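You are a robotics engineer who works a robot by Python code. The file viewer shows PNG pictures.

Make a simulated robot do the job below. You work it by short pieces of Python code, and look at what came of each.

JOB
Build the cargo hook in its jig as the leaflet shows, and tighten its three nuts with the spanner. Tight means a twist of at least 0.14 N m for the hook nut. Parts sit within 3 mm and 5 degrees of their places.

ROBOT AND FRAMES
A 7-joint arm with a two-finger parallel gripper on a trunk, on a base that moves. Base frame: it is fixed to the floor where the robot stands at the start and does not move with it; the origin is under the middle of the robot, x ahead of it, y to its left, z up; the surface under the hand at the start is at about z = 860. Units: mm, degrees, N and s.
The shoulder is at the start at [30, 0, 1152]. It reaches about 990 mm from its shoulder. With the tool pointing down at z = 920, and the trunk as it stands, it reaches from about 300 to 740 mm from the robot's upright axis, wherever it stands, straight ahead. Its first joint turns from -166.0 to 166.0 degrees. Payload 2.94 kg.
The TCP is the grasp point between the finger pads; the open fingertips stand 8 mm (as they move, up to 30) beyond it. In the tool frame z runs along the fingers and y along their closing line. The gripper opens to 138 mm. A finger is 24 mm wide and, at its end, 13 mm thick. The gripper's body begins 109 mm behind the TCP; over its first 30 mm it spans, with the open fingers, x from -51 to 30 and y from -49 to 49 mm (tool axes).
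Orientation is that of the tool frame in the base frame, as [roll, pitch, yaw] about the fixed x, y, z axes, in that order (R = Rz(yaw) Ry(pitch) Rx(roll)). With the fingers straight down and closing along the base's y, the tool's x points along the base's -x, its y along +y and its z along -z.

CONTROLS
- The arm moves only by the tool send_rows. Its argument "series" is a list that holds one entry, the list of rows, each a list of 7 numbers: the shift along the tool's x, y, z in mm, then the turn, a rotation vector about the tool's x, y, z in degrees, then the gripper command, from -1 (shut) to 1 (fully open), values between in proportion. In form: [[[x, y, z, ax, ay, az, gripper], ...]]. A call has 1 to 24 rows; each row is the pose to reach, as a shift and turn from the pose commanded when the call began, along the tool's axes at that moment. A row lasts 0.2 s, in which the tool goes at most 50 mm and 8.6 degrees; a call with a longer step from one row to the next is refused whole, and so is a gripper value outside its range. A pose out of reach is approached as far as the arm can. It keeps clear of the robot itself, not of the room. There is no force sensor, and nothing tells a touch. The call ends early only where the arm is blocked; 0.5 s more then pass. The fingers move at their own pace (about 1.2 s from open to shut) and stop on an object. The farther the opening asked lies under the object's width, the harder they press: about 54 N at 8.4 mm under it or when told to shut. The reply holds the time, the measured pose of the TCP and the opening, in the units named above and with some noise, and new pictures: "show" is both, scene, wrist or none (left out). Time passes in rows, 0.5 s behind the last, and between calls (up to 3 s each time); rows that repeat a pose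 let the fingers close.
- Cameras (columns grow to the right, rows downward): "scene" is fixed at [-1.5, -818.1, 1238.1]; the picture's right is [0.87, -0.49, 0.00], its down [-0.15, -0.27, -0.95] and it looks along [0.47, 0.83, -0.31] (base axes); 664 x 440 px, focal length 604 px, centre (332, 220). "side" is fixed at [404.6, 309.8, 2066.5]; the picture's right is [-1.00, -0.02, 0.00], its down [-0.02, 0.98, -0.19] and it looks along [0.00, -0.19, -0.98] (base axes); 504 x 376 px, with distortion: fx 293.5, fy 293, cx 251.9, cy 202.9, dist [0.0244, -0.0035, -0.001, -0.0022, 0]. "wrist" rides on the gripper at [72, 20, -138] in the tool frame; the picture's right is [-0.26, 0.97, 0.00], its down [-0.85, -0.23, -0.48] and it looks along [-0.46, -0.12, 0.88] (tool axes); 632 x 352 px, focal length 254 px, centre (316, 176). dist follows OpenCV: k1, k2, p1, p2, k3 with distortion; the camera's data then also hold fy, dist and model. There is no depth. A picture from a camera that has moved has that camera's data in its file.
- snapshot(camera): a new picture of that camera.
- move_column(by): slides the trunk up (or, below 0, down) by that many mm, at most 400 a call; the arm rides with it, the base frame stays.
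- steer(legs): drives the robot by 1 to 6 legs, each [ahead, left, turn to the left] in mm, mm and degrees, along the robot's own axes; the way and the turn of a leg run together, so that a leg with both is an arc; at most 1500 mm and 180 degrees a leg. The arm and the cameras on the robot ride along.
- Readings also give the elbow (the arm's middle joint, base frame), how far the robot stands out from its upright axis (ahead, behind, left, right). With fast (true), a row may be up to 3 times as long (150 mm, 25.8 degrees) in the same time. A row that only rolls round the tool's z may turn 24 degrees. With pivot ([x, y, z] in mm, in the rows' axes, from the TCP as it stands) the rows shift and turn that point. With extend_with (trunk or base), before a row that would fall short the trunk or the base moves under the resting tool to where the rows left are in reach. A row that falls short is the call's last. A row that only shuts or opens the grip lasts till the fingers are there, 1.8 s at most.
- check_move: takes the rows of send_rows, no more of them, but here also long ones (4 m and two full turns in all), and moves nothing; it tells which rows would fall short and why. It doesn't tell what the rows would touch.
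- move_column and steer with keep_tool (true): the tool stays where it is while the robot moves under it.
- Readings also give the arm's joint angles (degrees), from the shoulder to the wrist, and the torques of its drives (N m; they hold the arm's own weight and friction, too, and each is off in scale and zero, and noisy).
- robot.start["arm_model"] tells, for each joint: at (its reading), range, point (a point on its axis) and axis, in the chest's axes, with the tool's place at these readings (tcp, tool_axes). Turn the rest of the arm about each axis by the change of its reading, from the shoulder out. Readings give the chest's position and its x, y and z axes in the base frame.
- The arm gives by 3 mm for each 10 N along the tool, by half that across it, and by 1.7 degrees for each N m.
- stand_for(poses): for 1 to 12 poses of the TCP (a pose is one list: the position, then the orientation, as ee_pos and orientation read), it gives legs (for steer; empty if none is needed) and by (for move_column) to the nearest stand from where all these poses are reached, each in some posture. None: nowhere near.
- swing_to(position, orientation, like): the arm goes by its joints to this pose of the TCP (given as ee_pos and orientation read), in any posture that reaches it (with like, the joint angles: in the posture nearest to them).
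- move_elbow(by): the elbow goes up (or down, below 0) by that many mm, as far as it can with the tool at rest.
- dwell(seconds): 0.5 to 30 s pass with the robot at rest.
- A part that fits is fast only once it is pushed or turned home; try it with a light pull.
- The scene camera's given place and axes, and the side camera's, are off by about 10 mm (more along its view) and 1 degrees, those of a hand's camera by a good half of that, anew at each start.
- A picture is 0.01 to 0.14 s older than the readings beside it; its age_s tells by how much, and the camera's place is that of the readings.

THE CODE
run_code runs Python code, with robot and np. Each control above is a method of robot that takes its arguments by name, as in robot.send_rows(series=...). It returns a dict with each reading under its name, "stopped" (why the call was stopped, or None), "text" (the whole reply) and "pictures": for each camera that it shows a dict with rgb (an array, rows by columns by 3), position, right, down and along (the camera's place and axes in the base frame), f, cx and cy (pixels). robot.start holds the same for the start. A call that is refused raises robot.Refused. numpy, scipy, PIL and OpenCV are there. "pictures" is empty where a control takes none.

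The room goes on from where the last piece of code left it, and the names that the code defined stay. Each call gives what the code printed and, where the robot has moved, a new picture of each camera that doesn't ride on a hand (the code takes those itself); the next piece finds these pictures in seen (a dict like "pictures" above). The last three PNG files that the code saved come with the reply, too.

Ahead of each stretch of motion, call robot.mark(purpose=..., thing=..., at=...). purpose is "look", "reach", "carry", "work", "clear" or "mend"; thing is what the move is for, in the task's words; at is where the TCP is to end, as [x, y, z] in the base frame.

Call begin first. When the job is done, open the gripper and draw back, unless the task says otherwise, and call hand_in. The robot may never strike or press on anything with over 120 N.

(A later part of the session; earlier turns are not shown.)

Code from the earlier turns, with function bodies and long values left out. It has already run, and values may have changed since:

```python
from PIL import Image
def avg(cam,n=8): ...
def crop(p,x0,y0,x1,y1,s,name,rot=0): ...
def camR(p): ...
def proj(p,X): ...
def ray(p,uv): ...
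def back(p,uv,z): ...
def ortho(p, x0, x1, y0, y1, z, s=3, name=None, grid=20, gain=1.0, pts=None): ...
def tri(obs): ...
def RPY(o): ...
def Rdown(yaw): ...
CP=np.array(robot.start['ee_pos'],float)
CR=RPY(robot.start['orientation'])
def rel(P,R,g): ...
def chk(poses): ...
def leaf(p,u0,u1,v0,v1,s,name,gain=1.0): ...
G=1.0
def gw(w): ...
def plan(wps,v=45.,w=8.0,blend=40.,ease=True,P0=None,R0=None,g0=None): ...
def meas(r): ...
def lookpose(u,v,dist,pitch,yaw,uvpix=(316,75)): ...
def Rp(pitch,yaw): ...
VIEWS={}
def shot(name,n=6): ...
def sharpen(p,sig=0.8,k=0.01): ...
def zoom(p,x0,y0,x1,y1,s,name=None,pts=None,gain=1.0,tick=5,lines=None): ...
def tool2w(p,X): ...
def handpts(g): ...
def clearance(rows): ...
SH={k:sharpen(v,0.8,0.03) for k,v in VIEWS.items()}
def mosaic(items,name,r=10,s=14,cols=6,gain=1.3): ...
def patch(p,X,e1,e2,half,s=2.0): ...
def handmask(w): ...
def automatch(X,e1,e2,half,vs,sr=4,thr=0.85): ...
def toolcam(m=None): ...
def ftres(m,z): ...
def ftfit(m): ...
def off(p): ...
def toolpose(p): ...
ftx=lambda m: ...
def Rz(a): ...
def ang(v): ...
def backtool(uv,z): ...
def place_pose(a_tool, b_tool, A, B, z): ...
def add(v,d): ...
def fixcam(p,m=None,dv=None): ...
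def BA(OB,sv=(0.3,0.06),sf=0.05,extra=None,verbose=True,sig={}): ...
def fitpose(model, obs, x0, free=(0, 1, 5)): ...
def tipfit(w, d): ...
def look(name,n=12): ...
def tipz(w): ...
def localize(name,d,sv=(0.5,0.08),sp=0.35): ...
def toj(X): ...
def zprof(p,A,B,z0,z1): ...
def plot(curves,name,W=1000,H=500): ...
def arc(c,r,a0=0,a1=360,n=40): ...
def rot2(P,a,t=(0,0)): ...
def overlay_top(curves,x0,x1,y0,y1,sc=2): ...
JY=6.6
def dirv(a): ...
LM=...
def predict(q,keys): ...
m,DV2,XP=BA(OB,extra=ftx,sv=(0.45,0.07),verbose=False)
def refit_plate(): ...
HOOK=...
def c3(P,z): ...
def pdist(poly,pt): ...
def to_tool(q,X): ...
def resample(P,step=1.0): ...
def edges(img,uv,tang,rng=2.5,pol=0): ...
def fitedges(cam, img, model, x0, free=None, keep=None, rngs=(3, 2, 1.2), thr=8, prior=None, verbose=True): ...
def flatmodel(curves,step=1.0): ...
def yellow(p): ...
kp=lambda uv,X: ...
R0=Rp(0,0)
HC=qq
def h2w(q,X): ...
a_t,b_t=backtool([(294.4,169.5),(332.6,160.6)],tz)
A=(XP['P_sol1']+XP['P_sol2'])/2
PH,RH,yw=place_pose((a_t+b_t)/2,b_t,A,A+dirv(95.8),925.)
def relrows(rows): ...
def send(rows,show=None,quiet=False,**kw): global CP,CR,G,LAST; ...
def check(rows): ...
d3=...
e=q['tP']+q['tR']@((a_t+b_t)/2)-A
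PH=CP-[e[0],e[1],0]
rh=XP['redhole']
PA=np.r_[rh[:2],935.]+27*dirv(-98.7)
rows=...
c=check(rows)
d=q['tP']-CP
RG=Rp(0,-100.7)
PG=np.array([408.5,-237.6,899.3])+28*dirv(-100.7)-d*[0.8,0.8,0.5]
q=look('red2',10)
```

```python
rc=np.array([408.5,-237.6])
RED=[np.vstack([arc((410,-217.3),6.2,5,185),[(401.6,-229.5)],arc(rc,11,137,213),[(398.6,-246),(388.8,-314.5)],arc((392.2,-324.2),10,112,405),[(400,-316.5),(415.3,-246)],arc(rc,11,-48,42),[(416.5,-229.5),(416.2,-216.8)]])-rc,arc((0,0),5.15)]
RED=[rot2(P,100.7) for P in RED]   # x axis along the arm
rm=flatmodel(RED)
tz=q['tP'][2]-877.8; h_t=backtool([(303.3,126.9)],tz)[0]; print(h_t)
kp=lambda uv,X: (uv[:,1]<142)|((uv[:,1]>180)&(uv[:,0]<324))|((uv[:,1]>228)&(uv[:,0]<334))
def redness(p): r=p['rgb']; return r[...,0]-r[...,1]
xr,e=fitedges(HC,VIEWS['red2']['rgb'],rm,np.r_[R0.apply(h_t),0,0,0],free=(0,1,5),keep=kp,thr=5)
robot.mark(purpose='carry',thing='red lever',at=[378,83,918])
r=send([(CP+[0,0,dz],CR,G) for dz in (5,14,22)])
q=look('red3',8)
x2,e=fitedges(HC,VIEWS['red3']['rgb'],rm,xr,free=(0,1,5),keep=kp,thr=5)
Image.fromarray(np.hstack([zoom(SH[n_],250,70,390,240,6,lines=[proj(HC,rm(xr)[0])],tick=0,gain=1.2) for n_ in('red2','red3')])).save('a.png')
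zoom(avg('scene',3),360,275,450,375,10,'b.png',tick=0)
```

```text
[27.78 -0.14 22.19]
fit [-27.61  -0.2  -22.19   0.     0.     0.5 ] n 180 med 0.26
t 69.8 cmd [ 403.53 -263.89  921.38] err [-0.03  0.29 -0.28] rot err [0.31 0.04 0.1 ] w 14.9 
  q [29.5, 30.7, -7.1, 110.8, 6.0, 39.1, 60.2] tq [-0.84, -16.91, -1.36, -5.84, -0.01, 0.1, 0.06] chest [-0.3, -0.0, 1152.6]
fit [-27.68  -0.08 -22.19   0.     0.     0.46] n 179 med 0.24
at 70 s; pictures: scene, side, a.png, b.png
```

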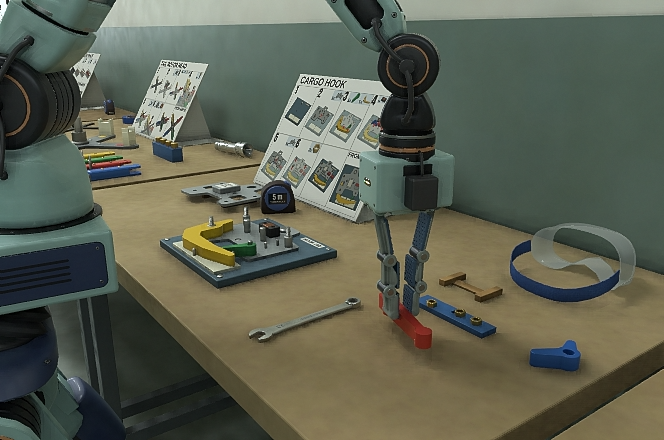

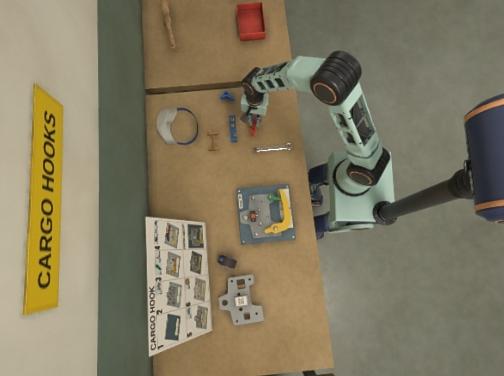

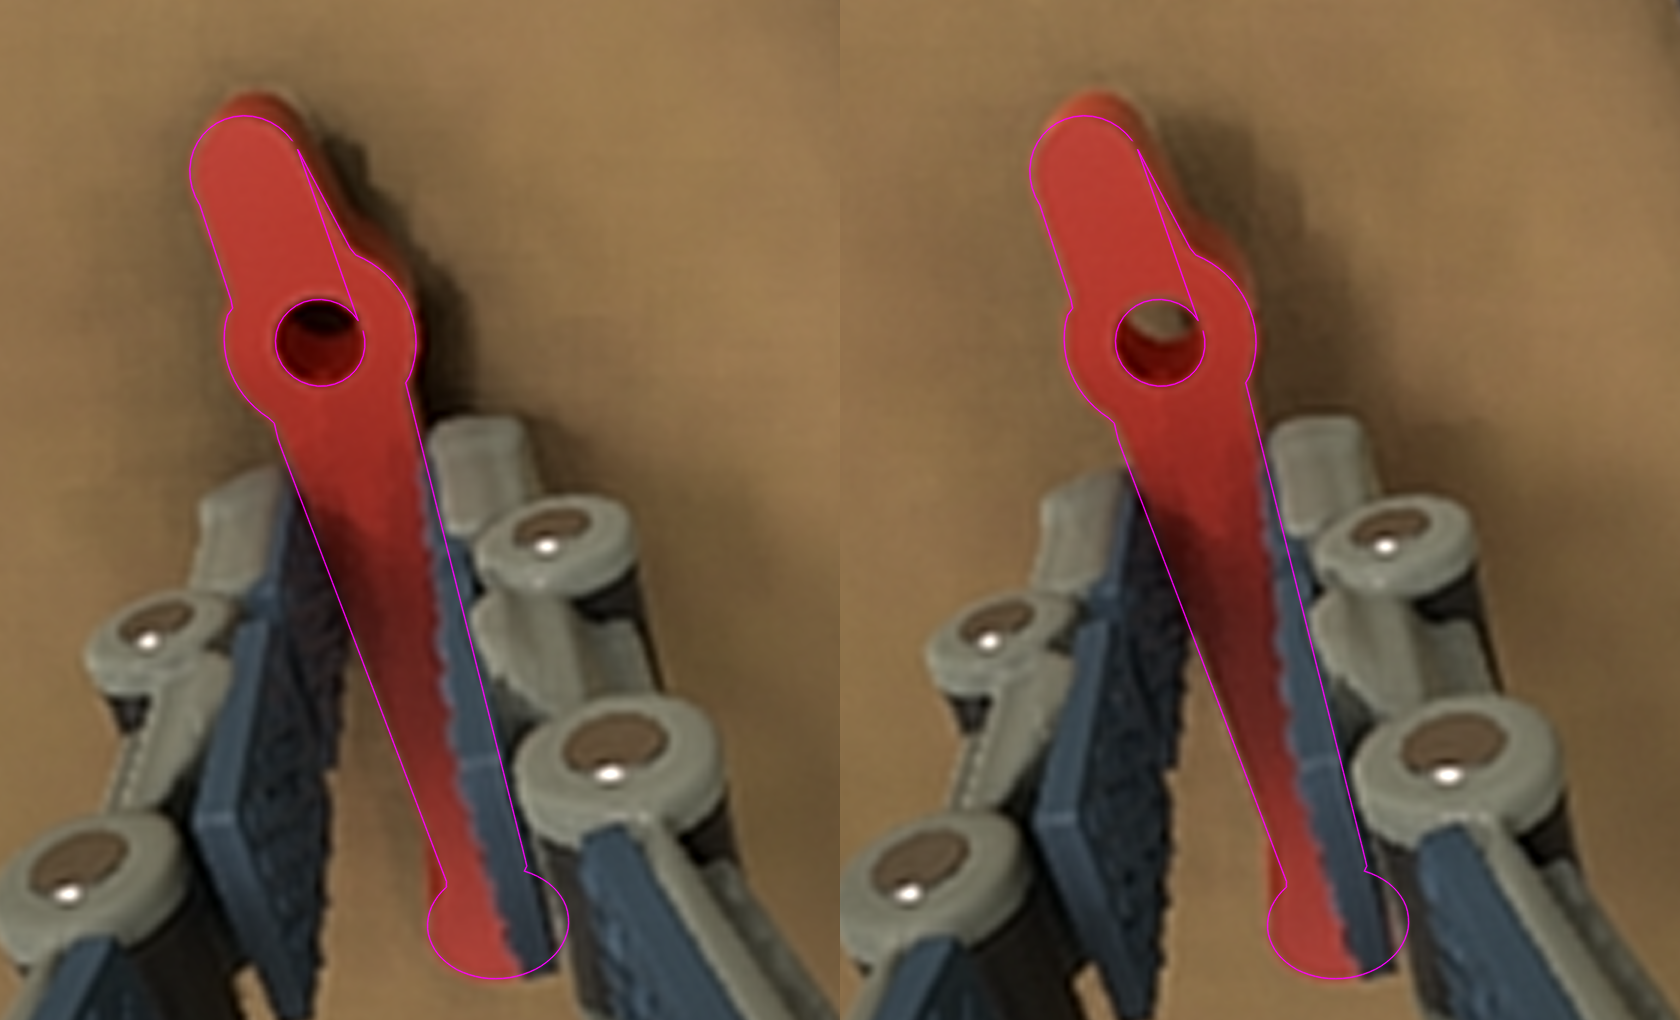

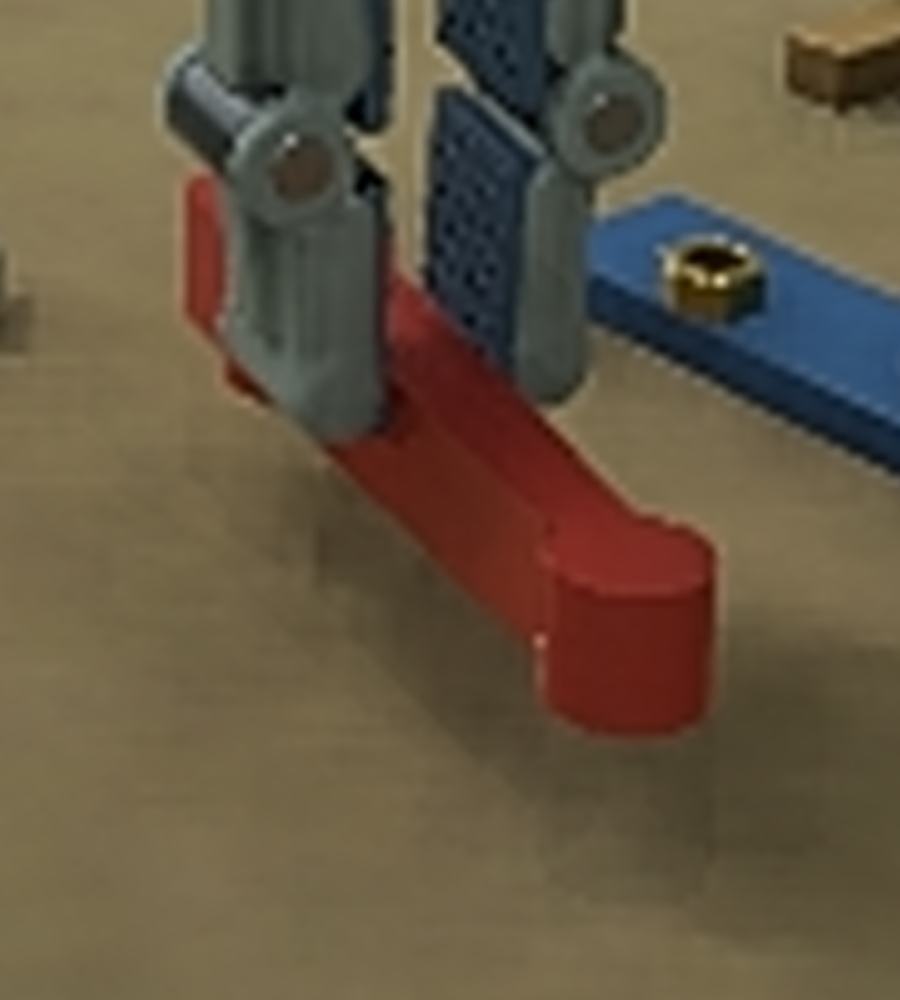

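```python
A=XP['P_redpost']; print(ang((XP['P_g1']+XP['P_g2'])/2-A))
a_t=R0.inv().apply(x2[:3]); b_t=R0.inv().apply(x2[:3]+dirv(x2[5]))
a_t[:2]=(a_t[:2]+h_t[:2])/2; b_t=a_t+R0.inv().apply(dirv(x2[5]))
PH,RH,yw=place_pose(a_t,b_t,A,A+dirv(-88.6),945.7); print(PH,yw)
rows=plan([((395,-150,960),Rp(0,-96),G),(PH+[0,-12,20],RH,G),(PH,RH,G)],v=36,blend=25)
c=check(rows); print(len(rows),c); assert c.startswith('every')
r=send(rows)
q=look('red4')
x3,e=fitedges(HC,VIEWS['red4']['rgb'],rm,xr,free=(0,1,5),keep=kp,thr=5)
zoom(q,100,0,560,320,4,'a.png',pts=proj(q,[XP[k] for k in LM]),tick=20,gain=1.2)
d3=predict(q,['smallpin','P_smallhole','bigpin','P_hookstud','P_studL','P_bluepost','P_greenpost','jcFL','jcFR','scFL','scFR','keeppin','padFR','jcNR','scNR'])
mosaic([(SH['red4'],uv,k) for k,uv in d3.items()],'b.png',r=11,s=15,cols=5,gain=1.2)
```

```text
-88.87869272247347
[378.02  83.17 945.7 ] -89.05998552811958
12 every row is in reach
t 72.6 cmd [378.02  83.17 945.7 ] err [-0.52  0.53  0.7 ] rot err [-0.1   0.1  -0.24] w 14.9 
  q [-8.8, 16.1, 5.3, 129.6, -2.9, 34.5, 105.5] tq [-0.05, -12.69, -0.07, -5.04, 0.14, -0.09, -0.01] chest [0.2, -0.4, 1151.8]
fit [-27.59   0.06 -22.19   0.     0.     0.39] n 179 med 0.26
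at 73 s; pictures: scene, side, a.png, b.png
```

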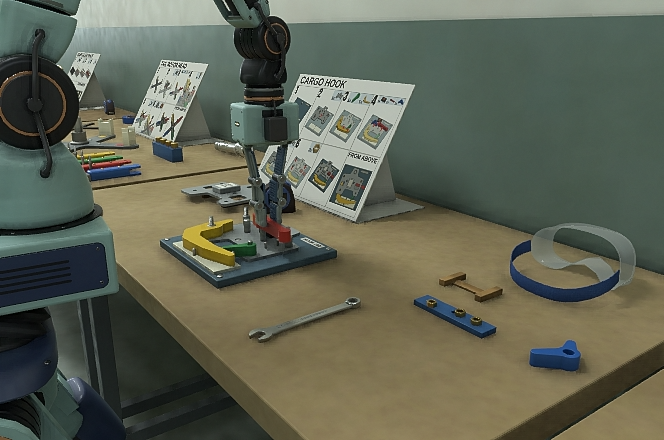

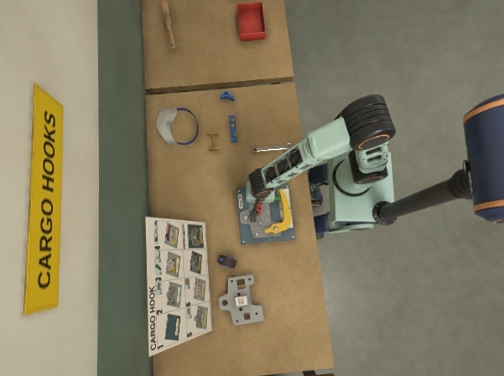

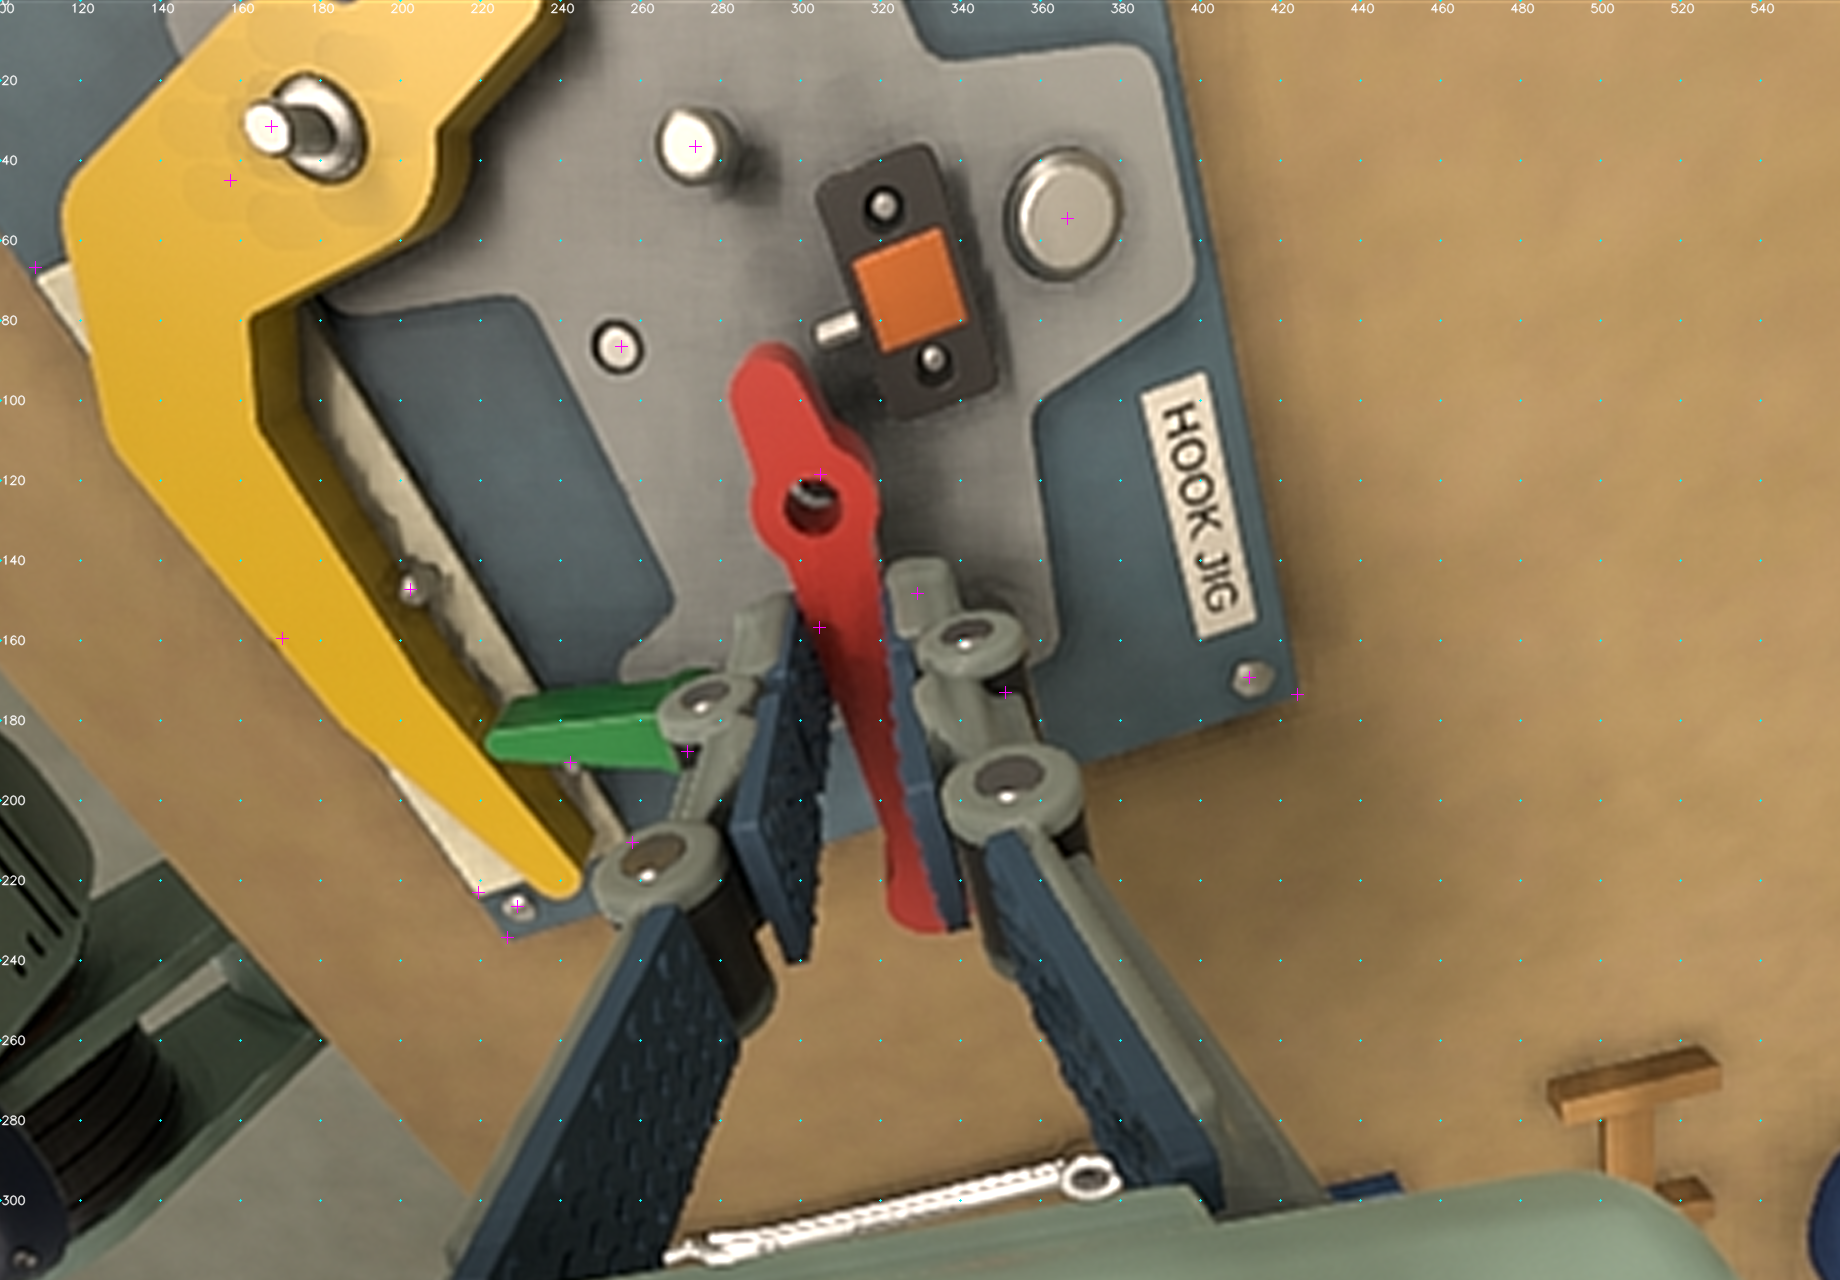

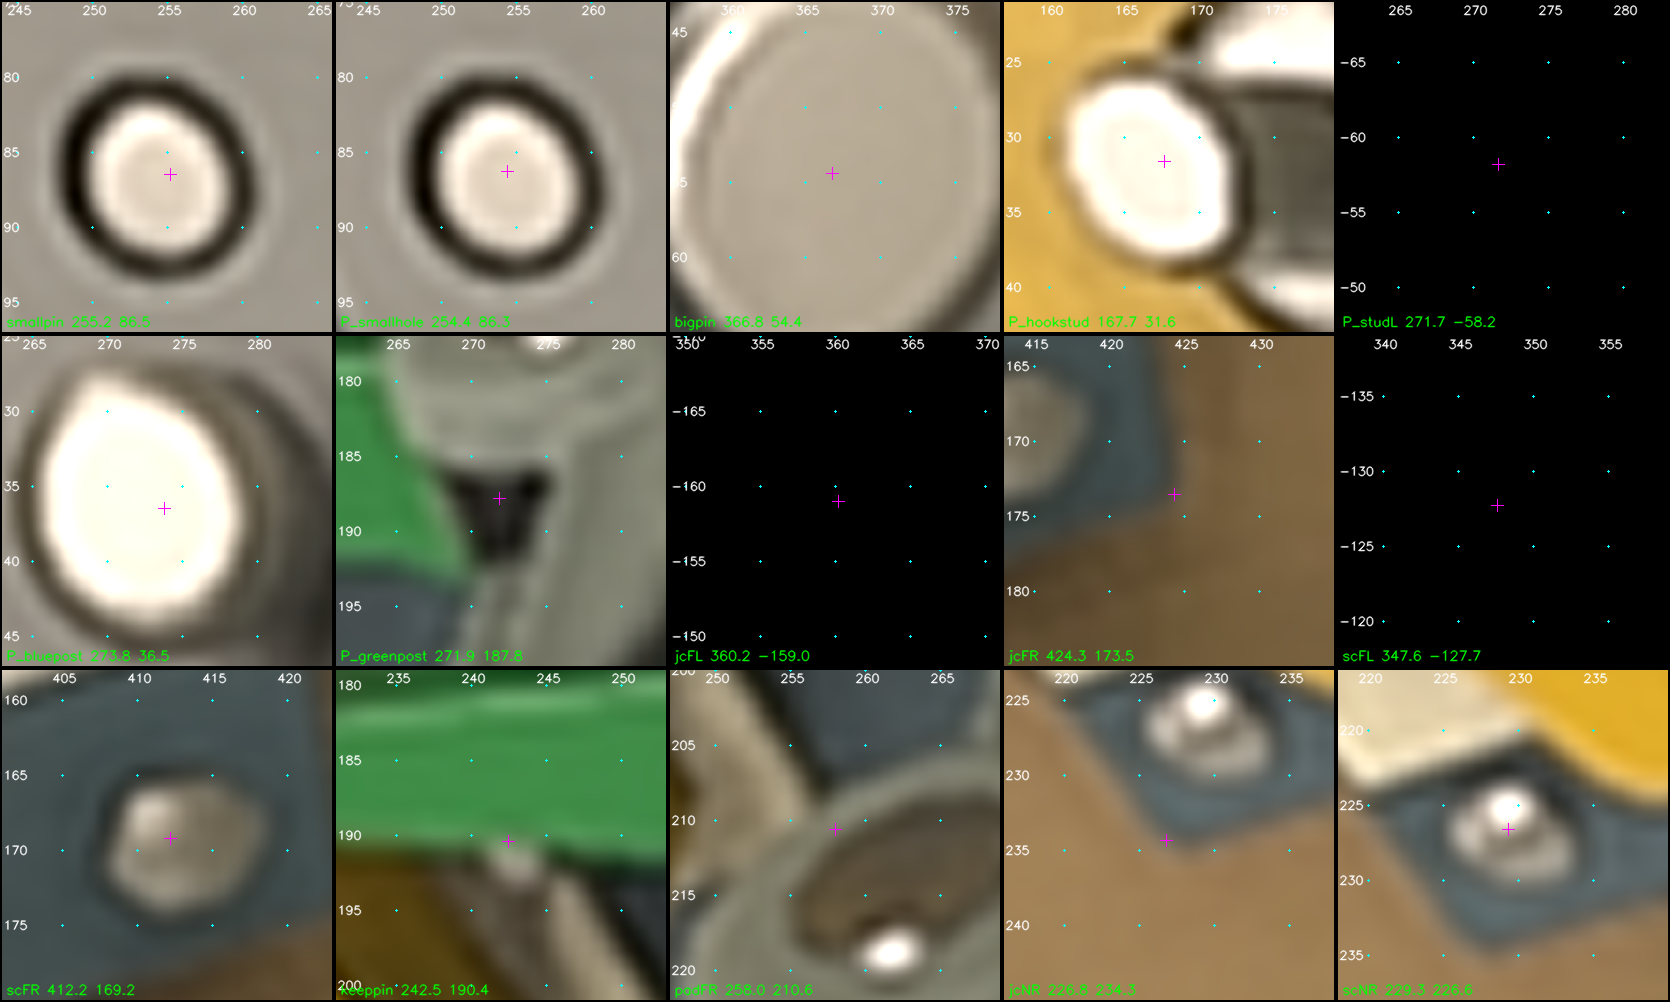

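```python
d3={'smallpin':(254.5,86.9),'P_smallhole':(254.2,86.7),'bigpin':(366.8,54.7),'P_hookstud':(166.5,32.2),'P_bluepost':(272.3,36.7),'jcFR':(424.7,174.2),'scFR':(412.8,169.6),'jcNR':(227.4,234.9),'scNR':(229.7,227.0),'padNR':(219.5,223.8)}
add('red4',d3); q=localize('red4',d3)
a_t=backtool([(303.3,126.8)],tz)[0]
e=q['tP']+q['tR']@a_t-A; print(e,ang(q['tR']@R0.inv().apply(dirv(x3[5]))))
PH=CP-[e[0],e[1],0]
robot.mark(purpose='carry',thing='red lever',at=[PH[0],PH[1],917.7])
r=send([(np.r_[PH[:2],z],RH,G) for z in (944,942,939.5,936.5,932,927,923,920,918)])
q=look('red5',8)
zoom(q,200,20,480,260,5.5,'a.png',pts=proj(q,[XP[k] for k in LM]),tick=20,gain=1.2)
zoom(avg('scene',3),190,190,345,295,10,'b.png',tick=0)
```

```text
dv [ 0.2   0.1  -0.82 -0.01  0.07 -0.13] res {'smallpin': [0.3, 0.1], 'P_smallhole': [-0.2, 0.1], 'bigpin': [-0.1, -0.2], 'P_hookstud': [0.2, 0.0], 'P_bluepost': [0.8, 0.1], 'jcFR': [0.0, -0.4], 'scFR': [-0.3, -0.1], 'jcNR': [-0.5, 0.1], 'scNR': [-0.4, 0.2], 'padNR': [-0.1, -0.2]} 
 tool-cmd [-0.33  0.21 -0.16] [-0.16  0.12 -0.25]
[-0.27  0.26 19.44] -88.91737248669816
t 74.5 cmd [378.29  82.91 918.  ] err [-0.19 -0.11  1.5 ] rot err [-0.    0.1  -0.14] w 14.9 
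  q [-9.2, 19.9, 4.7, 130.3, -3.4, 30.0, 105.8] tq [-0.41, -11.4, 0.11, -4.23, 0.16, -0.19, 0.03] chest [0.2, -0.4, 1151.9]
at 75 s; pictures: scene, side, a.png, b.png
```

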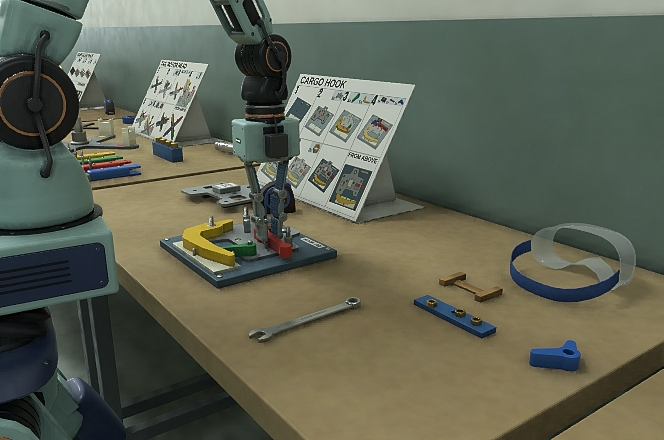

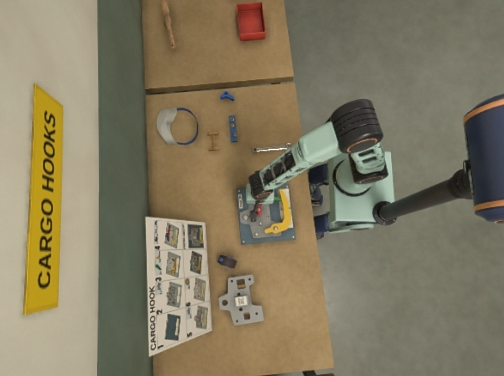

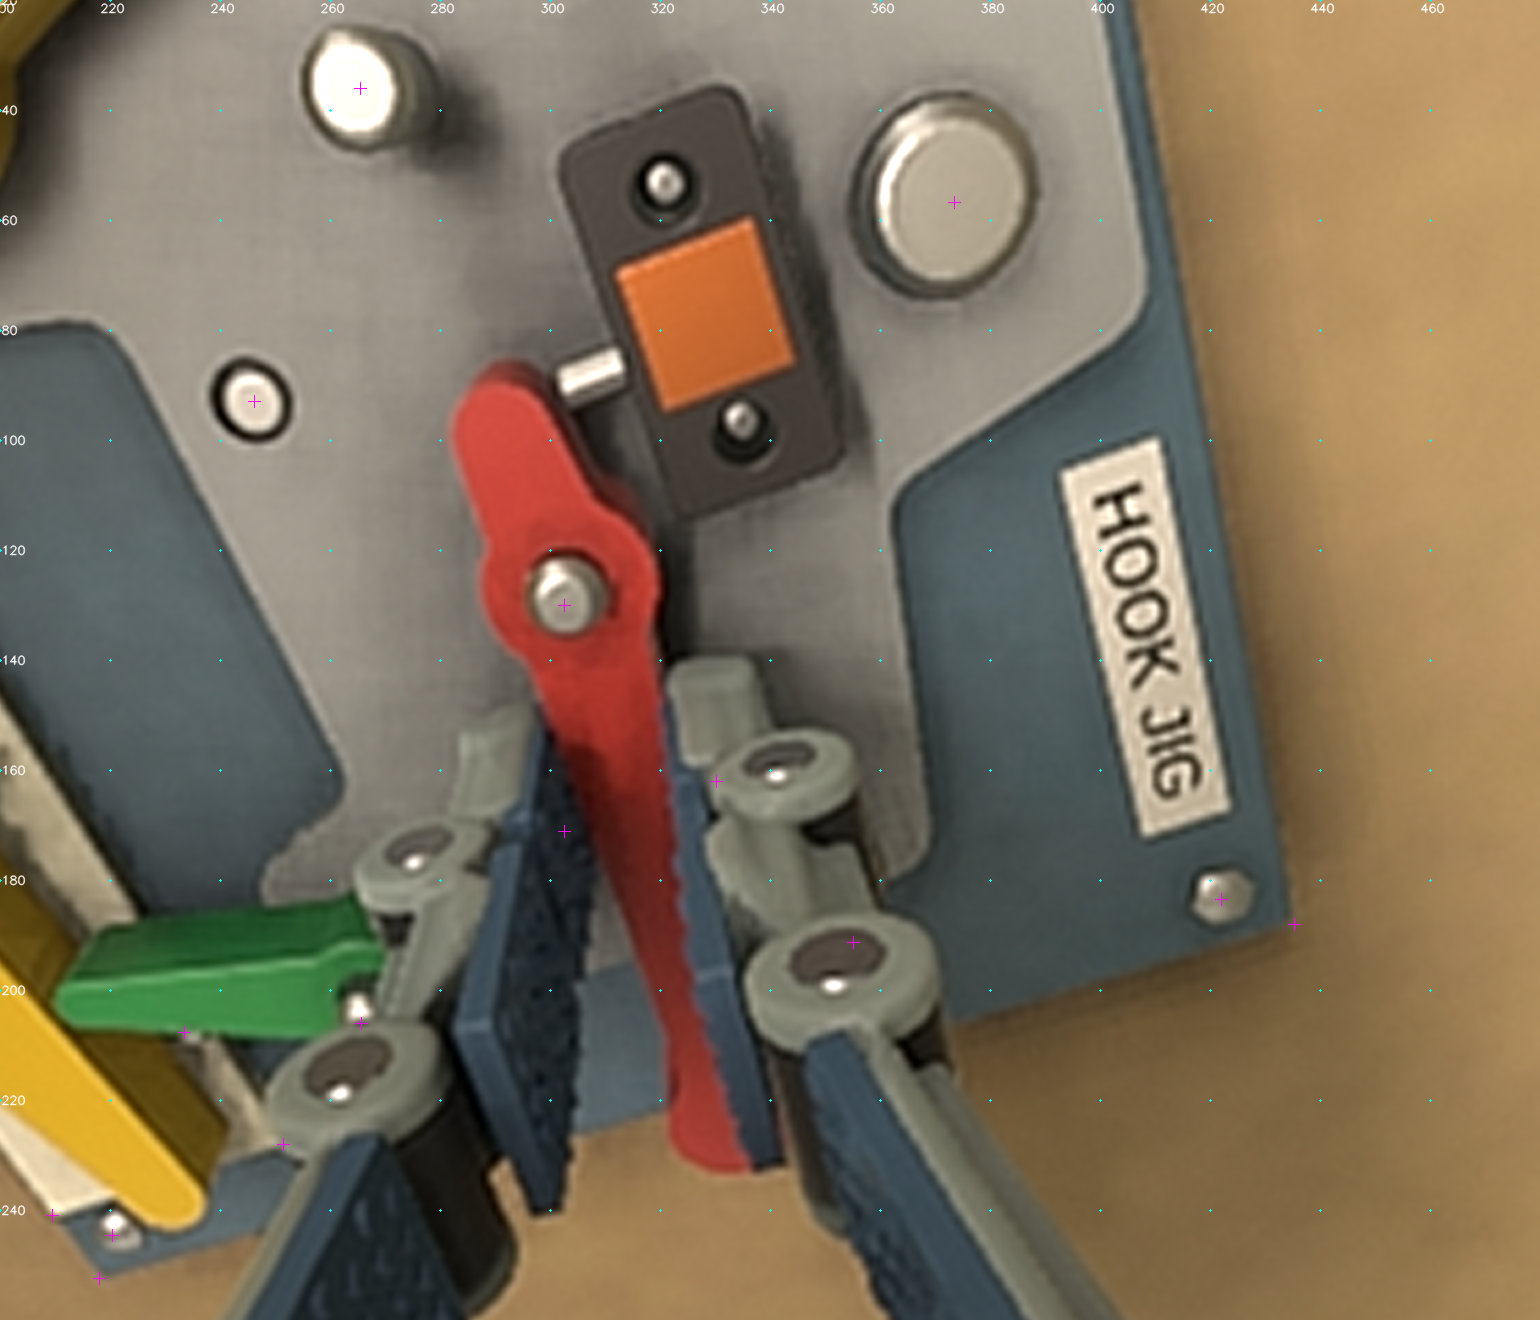

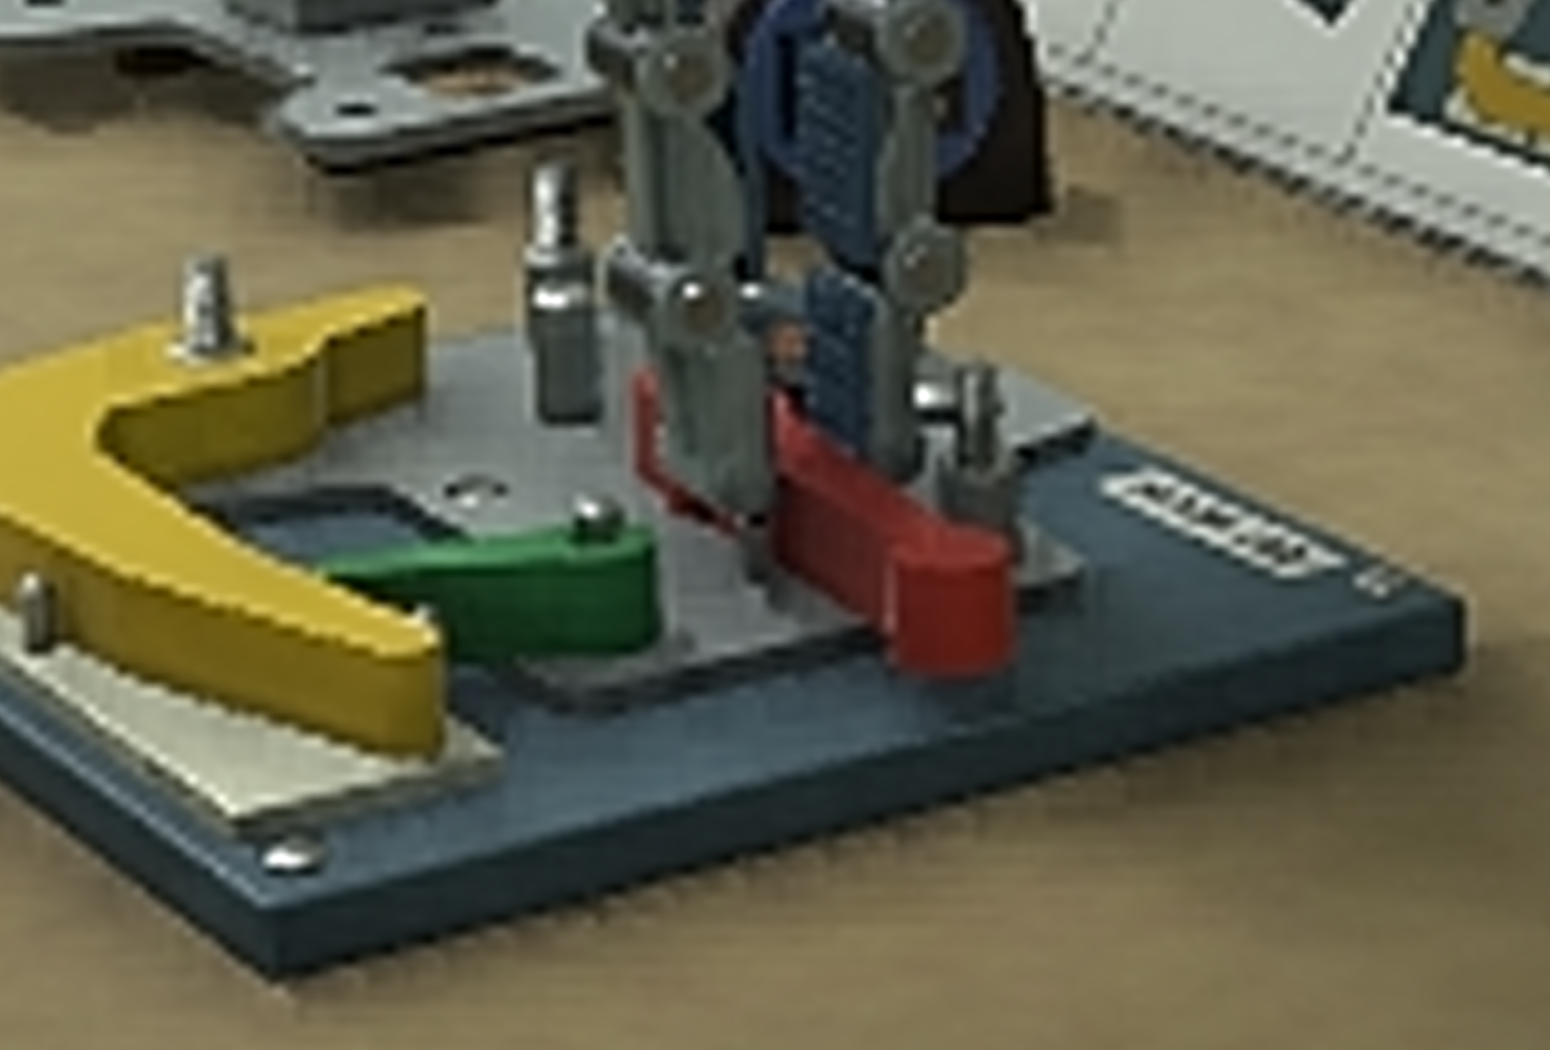

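```python
bc=np.array([531.1,-412.6])
BLUE=[np.vstack([arc(bc,12.7,-3,-172),[(517.3,-414.2)],arc((500,-392.8),6,-127,-292),[(525,-399),(528,-400.1),(533.5,-400.2),(537,-399.4)],arc((552,-398.3),5.3,114,-48),[(544,-413.3)]])-bc,arc((0,0),6.5)]
BLUE=[rot2(P,-147.5) for P in BLUE]   # x along the long arm
Image.fromarray(np.hstack([overlay_top([rot2(P,a,(-13.3,47)) for P in BLUE],-55,5,0,75,1.4) for a in (-105,-109,-113)])).save('a.png')
A=XP['P_bluepost']; hookP=rot2(HOOK[0],-90.7,XP['P_hookstud']); redP=rot2(RED[0],-88.8,XP['P_redpost'])
def polygap(P,Q): return min(pdist(Q,p) for p in resample(P,0.5)[0])
for a in np.arange(-117,-101,1.5): 
    P=rot2(BLUE[0],a+JY,A); print(a,'hook %.1f red %.1f'%(polygap(P,hookP),polygap(P,redP)))
```

```text
-117.0 hook 1.5 red 3.2
-115.5 hook 1.7 red 2.3
-114.0 hook 1.9 red 1.5
-112.5 hook 2.2 red 0.6
-111.0 hook 2.4 red -0.3
-109.5 hook 2.7 red -1.2
-108.0 hook 3.0 red -2.1
-106.5 hook 3.4 red -3.0
-105.0 hook 3.7 red -3.9
-103.5 hook 4.0 red -4.9
-102.0 hook 4.4 red -5.8
at 75 s; pictures: a.png
```

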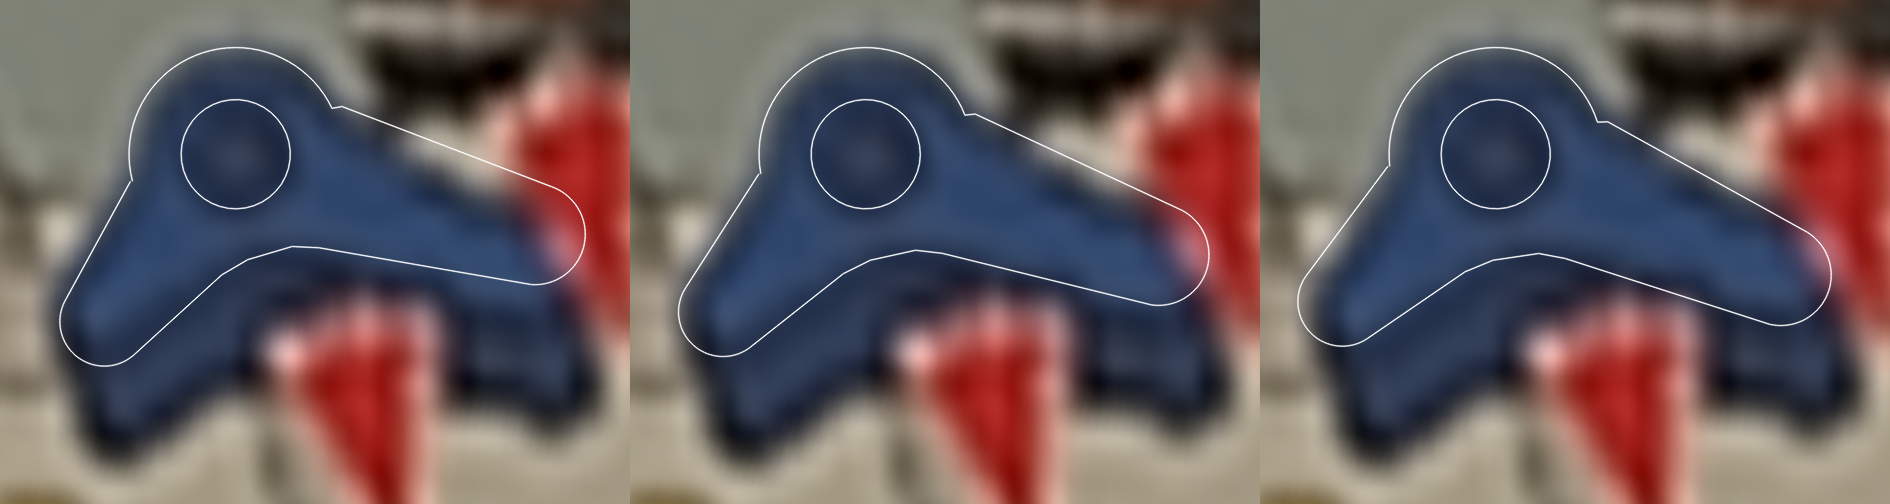

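```python
solc=(XP['P_sol1']+XP['P_sol2'])/2; solP=rot2(np.array([(-10,-22),(10,-22),(10,22),(-10,22),(-10,-22)]),6,solc)
bp=resample(BLUE[0],0.1)[0]
def fingers(c,th,lo,hi,op=0):
    return [rot2(np.array([(hi+op,-12.2),(hi+op+13,-12.2),(hi+op+13,12.2),(hi+op,12.2),(hi+op,-12.2)]),th,c),rot2(np.array([(lo-op,-12.2),(lo-op-13,-12.2),(lo-op-13,12.2),(lo-op,12.2),(lo-op,-12.2)]),th,c)]
for th in np.arange(-72,-42,3.):
    P=rot2(bp,-th); best=None
    for s in np.arange(-8,8,0.1):
        a=P[abs(P[:,1]-s-12.1)<0.15][:,0].max(); b=P[abs(P[:,1]-s+12.1)<0.15][:,0].max()
        if best is None or abs(a-b)<best[0]: best=(abs(a-b),s,max(a,b))
    _,s,hi=best; lo=P[abs(P[:,1]-s)<12.1][:,0].min()
    T=th-113+JY; c=A+s*dirv(T+90)
    F=fingers(c,T,lo,hi,0); F2=fingers(c,T,lo,hi,3)
    print(th,'s %.1f lo %.1f hi %.1f'%(s,lo,hi),'sol %.1f %.1f hook %.1f'%(polygap(F[1],solP),polygap(F2[1],solP),polygap(F2[0],hookP)))
```

```text
-72.0 s 7.9 lo -12.7 hi 15.8 sol -8.1 -10.0 hook 13.0
-69.0 s 7.5 lo -12.7 hi 15.3 sol -8.8 -9.0 hook 13.9
-66.0 s 5.4 lo -12.7 hi 15.8 sol -5.6 -5.6 hook 13.0
-63.0 s 3.3 lo -12.7 hi 16.2 sol -2.7 -2.7 hook 12.1
-60.0 s 1.1 lo -12.7 hi 16.4 sol 0.1 0.3 hook 11.2
-57.0 s -1.0 lo -12.7 hi 16.4 sol 2.9 3.3 hook 10.5
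-54.0 s -3.2 lo -12.7 hi 16.2 sol 5.9 6.3 hook 9.7
-51.0 s -5.3 lo -12.7 hi 15.8 sol 8.6 9.3 hook 9.1
-48.0 s -7.4 lo -12.7 hi 15.2 sol 11.4 12.2 hook 8.5
-45.0 s -8.0 lo -12.7 hi 15.6 sol 12.7 13.6 hook 8.7
at 75 s; pictures: none, as the robot has not moved
```

```python
th=-55.5; cB=-2.1*dirv(th+90)+1.8*dirv(th)
PA=np.r_[bc,932.]+Rz(147.5).apply(cB); RG=Rp(0,147.5+th-90)
robot.mark(purpose='clear',thing='red lever',at=(CP+[0,0,40]).tolist())
r=send([(CP,CR,gw(22))])
rows=plan([(CP+[0,0,42],CR,gw(22)),((450,-150,965),Rp(0,-45),gw(40)),(PA+[-8,30,22],Rp(0,-3),gw(44)),(PA,RG,gw(44))],blend=28,w=8.5)
c=check(rows); print(len(rows),c); assert c.startswith('every')
robot.mark(purpose='reach',thing='blue latch',at=[PA[0],PA[1],893])
r=send(rows)
q=look('blue1')
bm=flatmodel(BLUE)
xb,e=fitedges(q,VIEWS['blue1']['rgb'],bm,np.r_[bc,877.6,0,0,147.5],free=(0,1,5),thr=5)
zoom(q,230,70,400,230,7,'a.png',lines=[proj(q,bm(xb)[0])],tick=0,gain=1.3)
zoom(avg('scene',3),150,190,345,295,8,'c.png',tick=0)
```

```text
t 75.1 cmd [378.29  82.91 918.  ] err [-0.09 -0.11  1.4 ] rot err [-0.    0.1  -0.14] w 21.1 
  q [-9.1, 20.0, 4.8, 130.3, -3.3, 30.0, 105.6] tq [-0.83, -11.93, -0.57, -3.97, 0.01, 0.03, 0.06] chest [0.2, -0.4, 1151.8]
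14 every row is in reach
t 78.5 cmd [ 533.14 -410.73  932.  ] err [-1.04 -1.17  0.9 ] rot err [-0.01  0.2   0.  ] w 44.0 
  q [45.8, 57.2, 13.6, 58.5, -12.6, 65.8, -35.1] tq [-0.49, -23.97, 0.74, -7.18, 0.0, -0.04, 0.06] chest [0.3, -0.3, 1152.0]
fit [ 531.41 -412.57  877.6     0.      0.    146.94] n 207 med 0.24
at 79 s; pictures: scene, side, a.png, c.png
```

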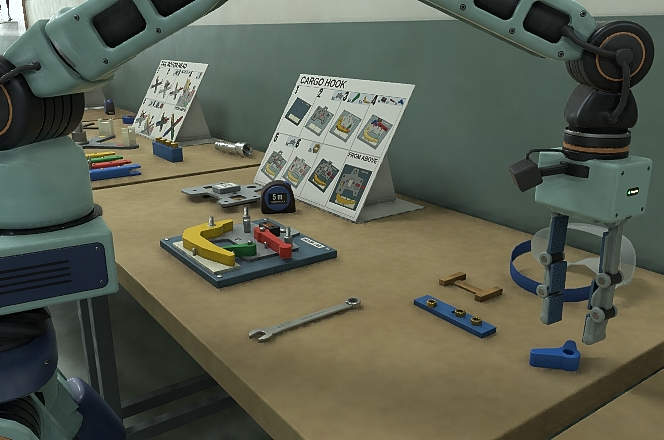

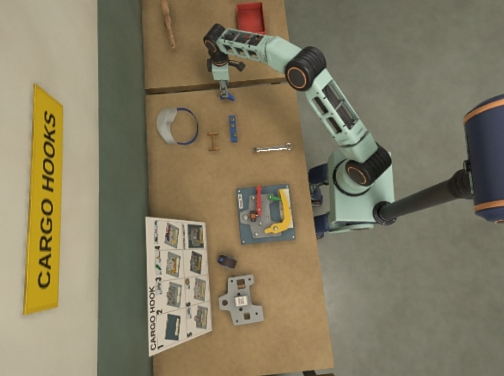

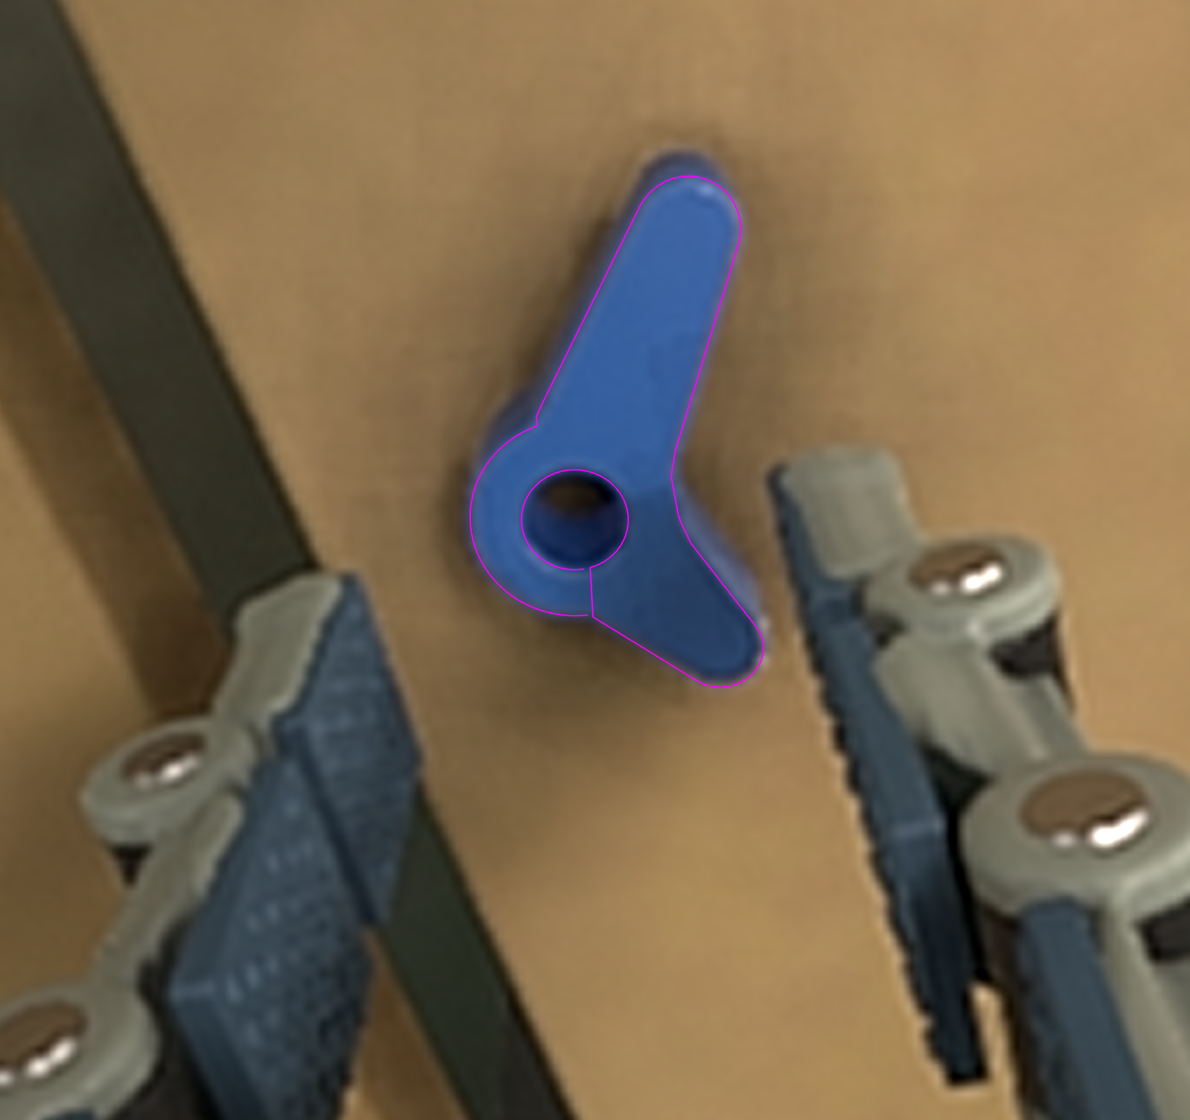

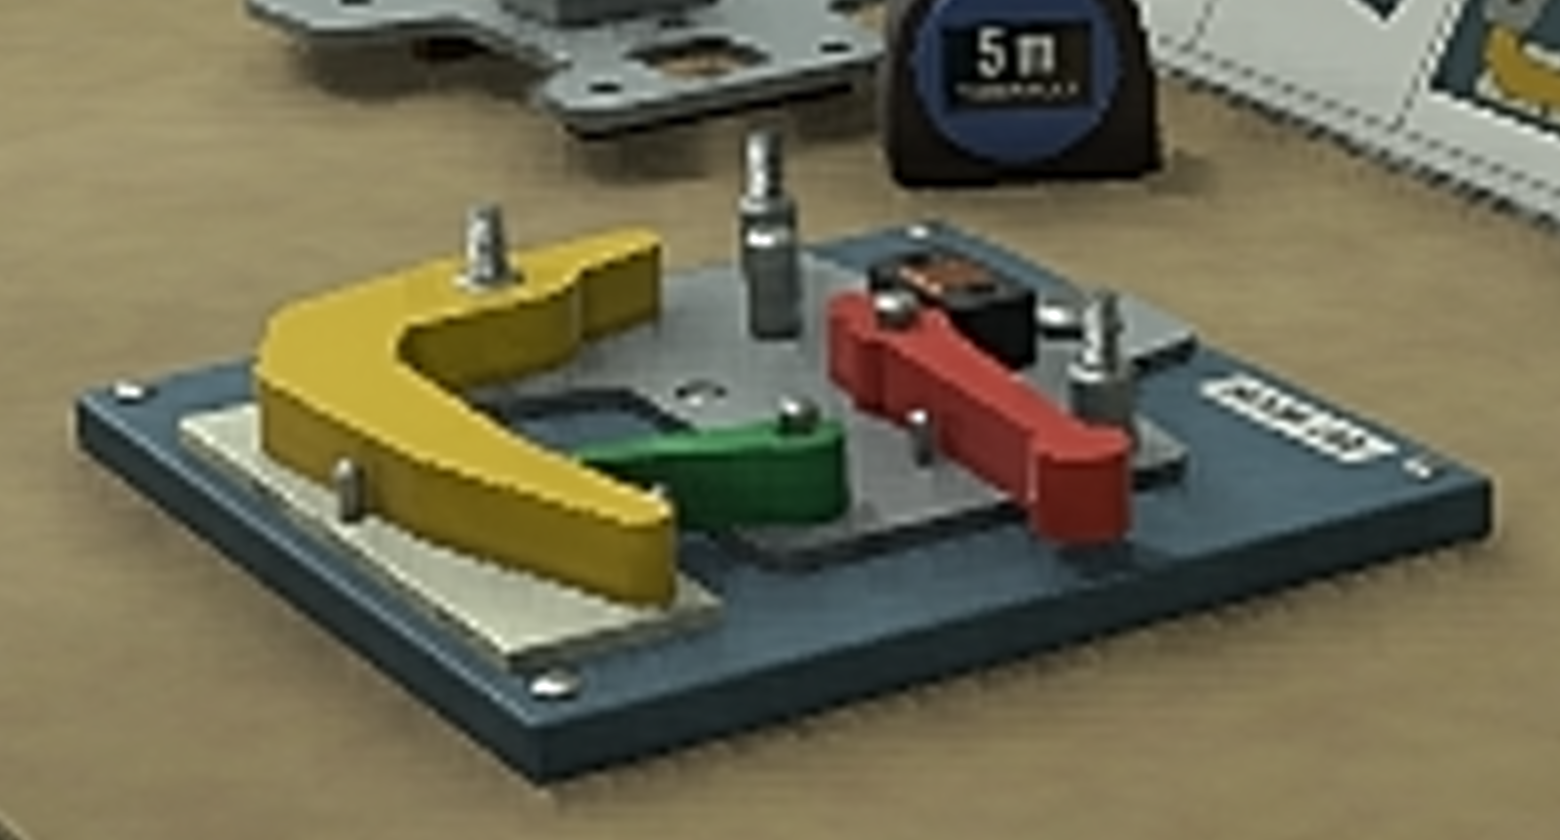

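```python
d=q['tP']-CP; print(d)
RG=Rp(0,xb[5]+th-90); PG=np.r_[xb[:2],893.5]+Rz(xb[5]).apply(cB)-d*[0.8,0.8,0.5]
robot.mark(purpose='reach',thing='blue latch',at=PG.tolist())
r=send(plan([(PG,RG,gw(40))],v=18)+[(PG,RG,gw(40)),(PG,RG,gw(18))])
q=look('blue2',10)
tz=q['tP'][2]-877.6
x0=np.r_[Rz(-(xb[5]+th-90)).apply(np.r_[xb[:2]-q['tP'][:2],0])[:2],-tz,0,0,90-th]
kpb=lambda uv,X: ~((uv[:,0]>330)&(uv[:,1]>145))
xb2,e=fitedges(HC,VIEWS['blue2']['rgb'],bm,x0,free=(0,1,5),thr=5,keep=kpb); print(x0)
zoom(q,250,80,390,230,8,'a.png',lines=[proj(HC,bm(xb2)[0])],tick=0,gain=1.5)
```

```text
[-0.21 -0.53  0.31]
t 80.3 cmd [ 533.64 -410.29  893.34] err [-0.34 -1.01  0.66] rot err [-0.    0.2  -0.24] w 29.4 
  q [45.4, 60.2, 12.8, 59.2, -12.7, 62.0, -34.0] tq [-0.58, -23.7, 1.11, -6.99, 0.12, -0.02, 0.02] chest [0.3, -0.4, 1152.0]
fit [ -1.66  -1.78 -16.19   0.     0.   146.41] n 175 med 0.23
[ -1.6   -1.64 -16.19   0.     0.   145.5 ]
at 80 s; pictures: scene, side, a.png
```

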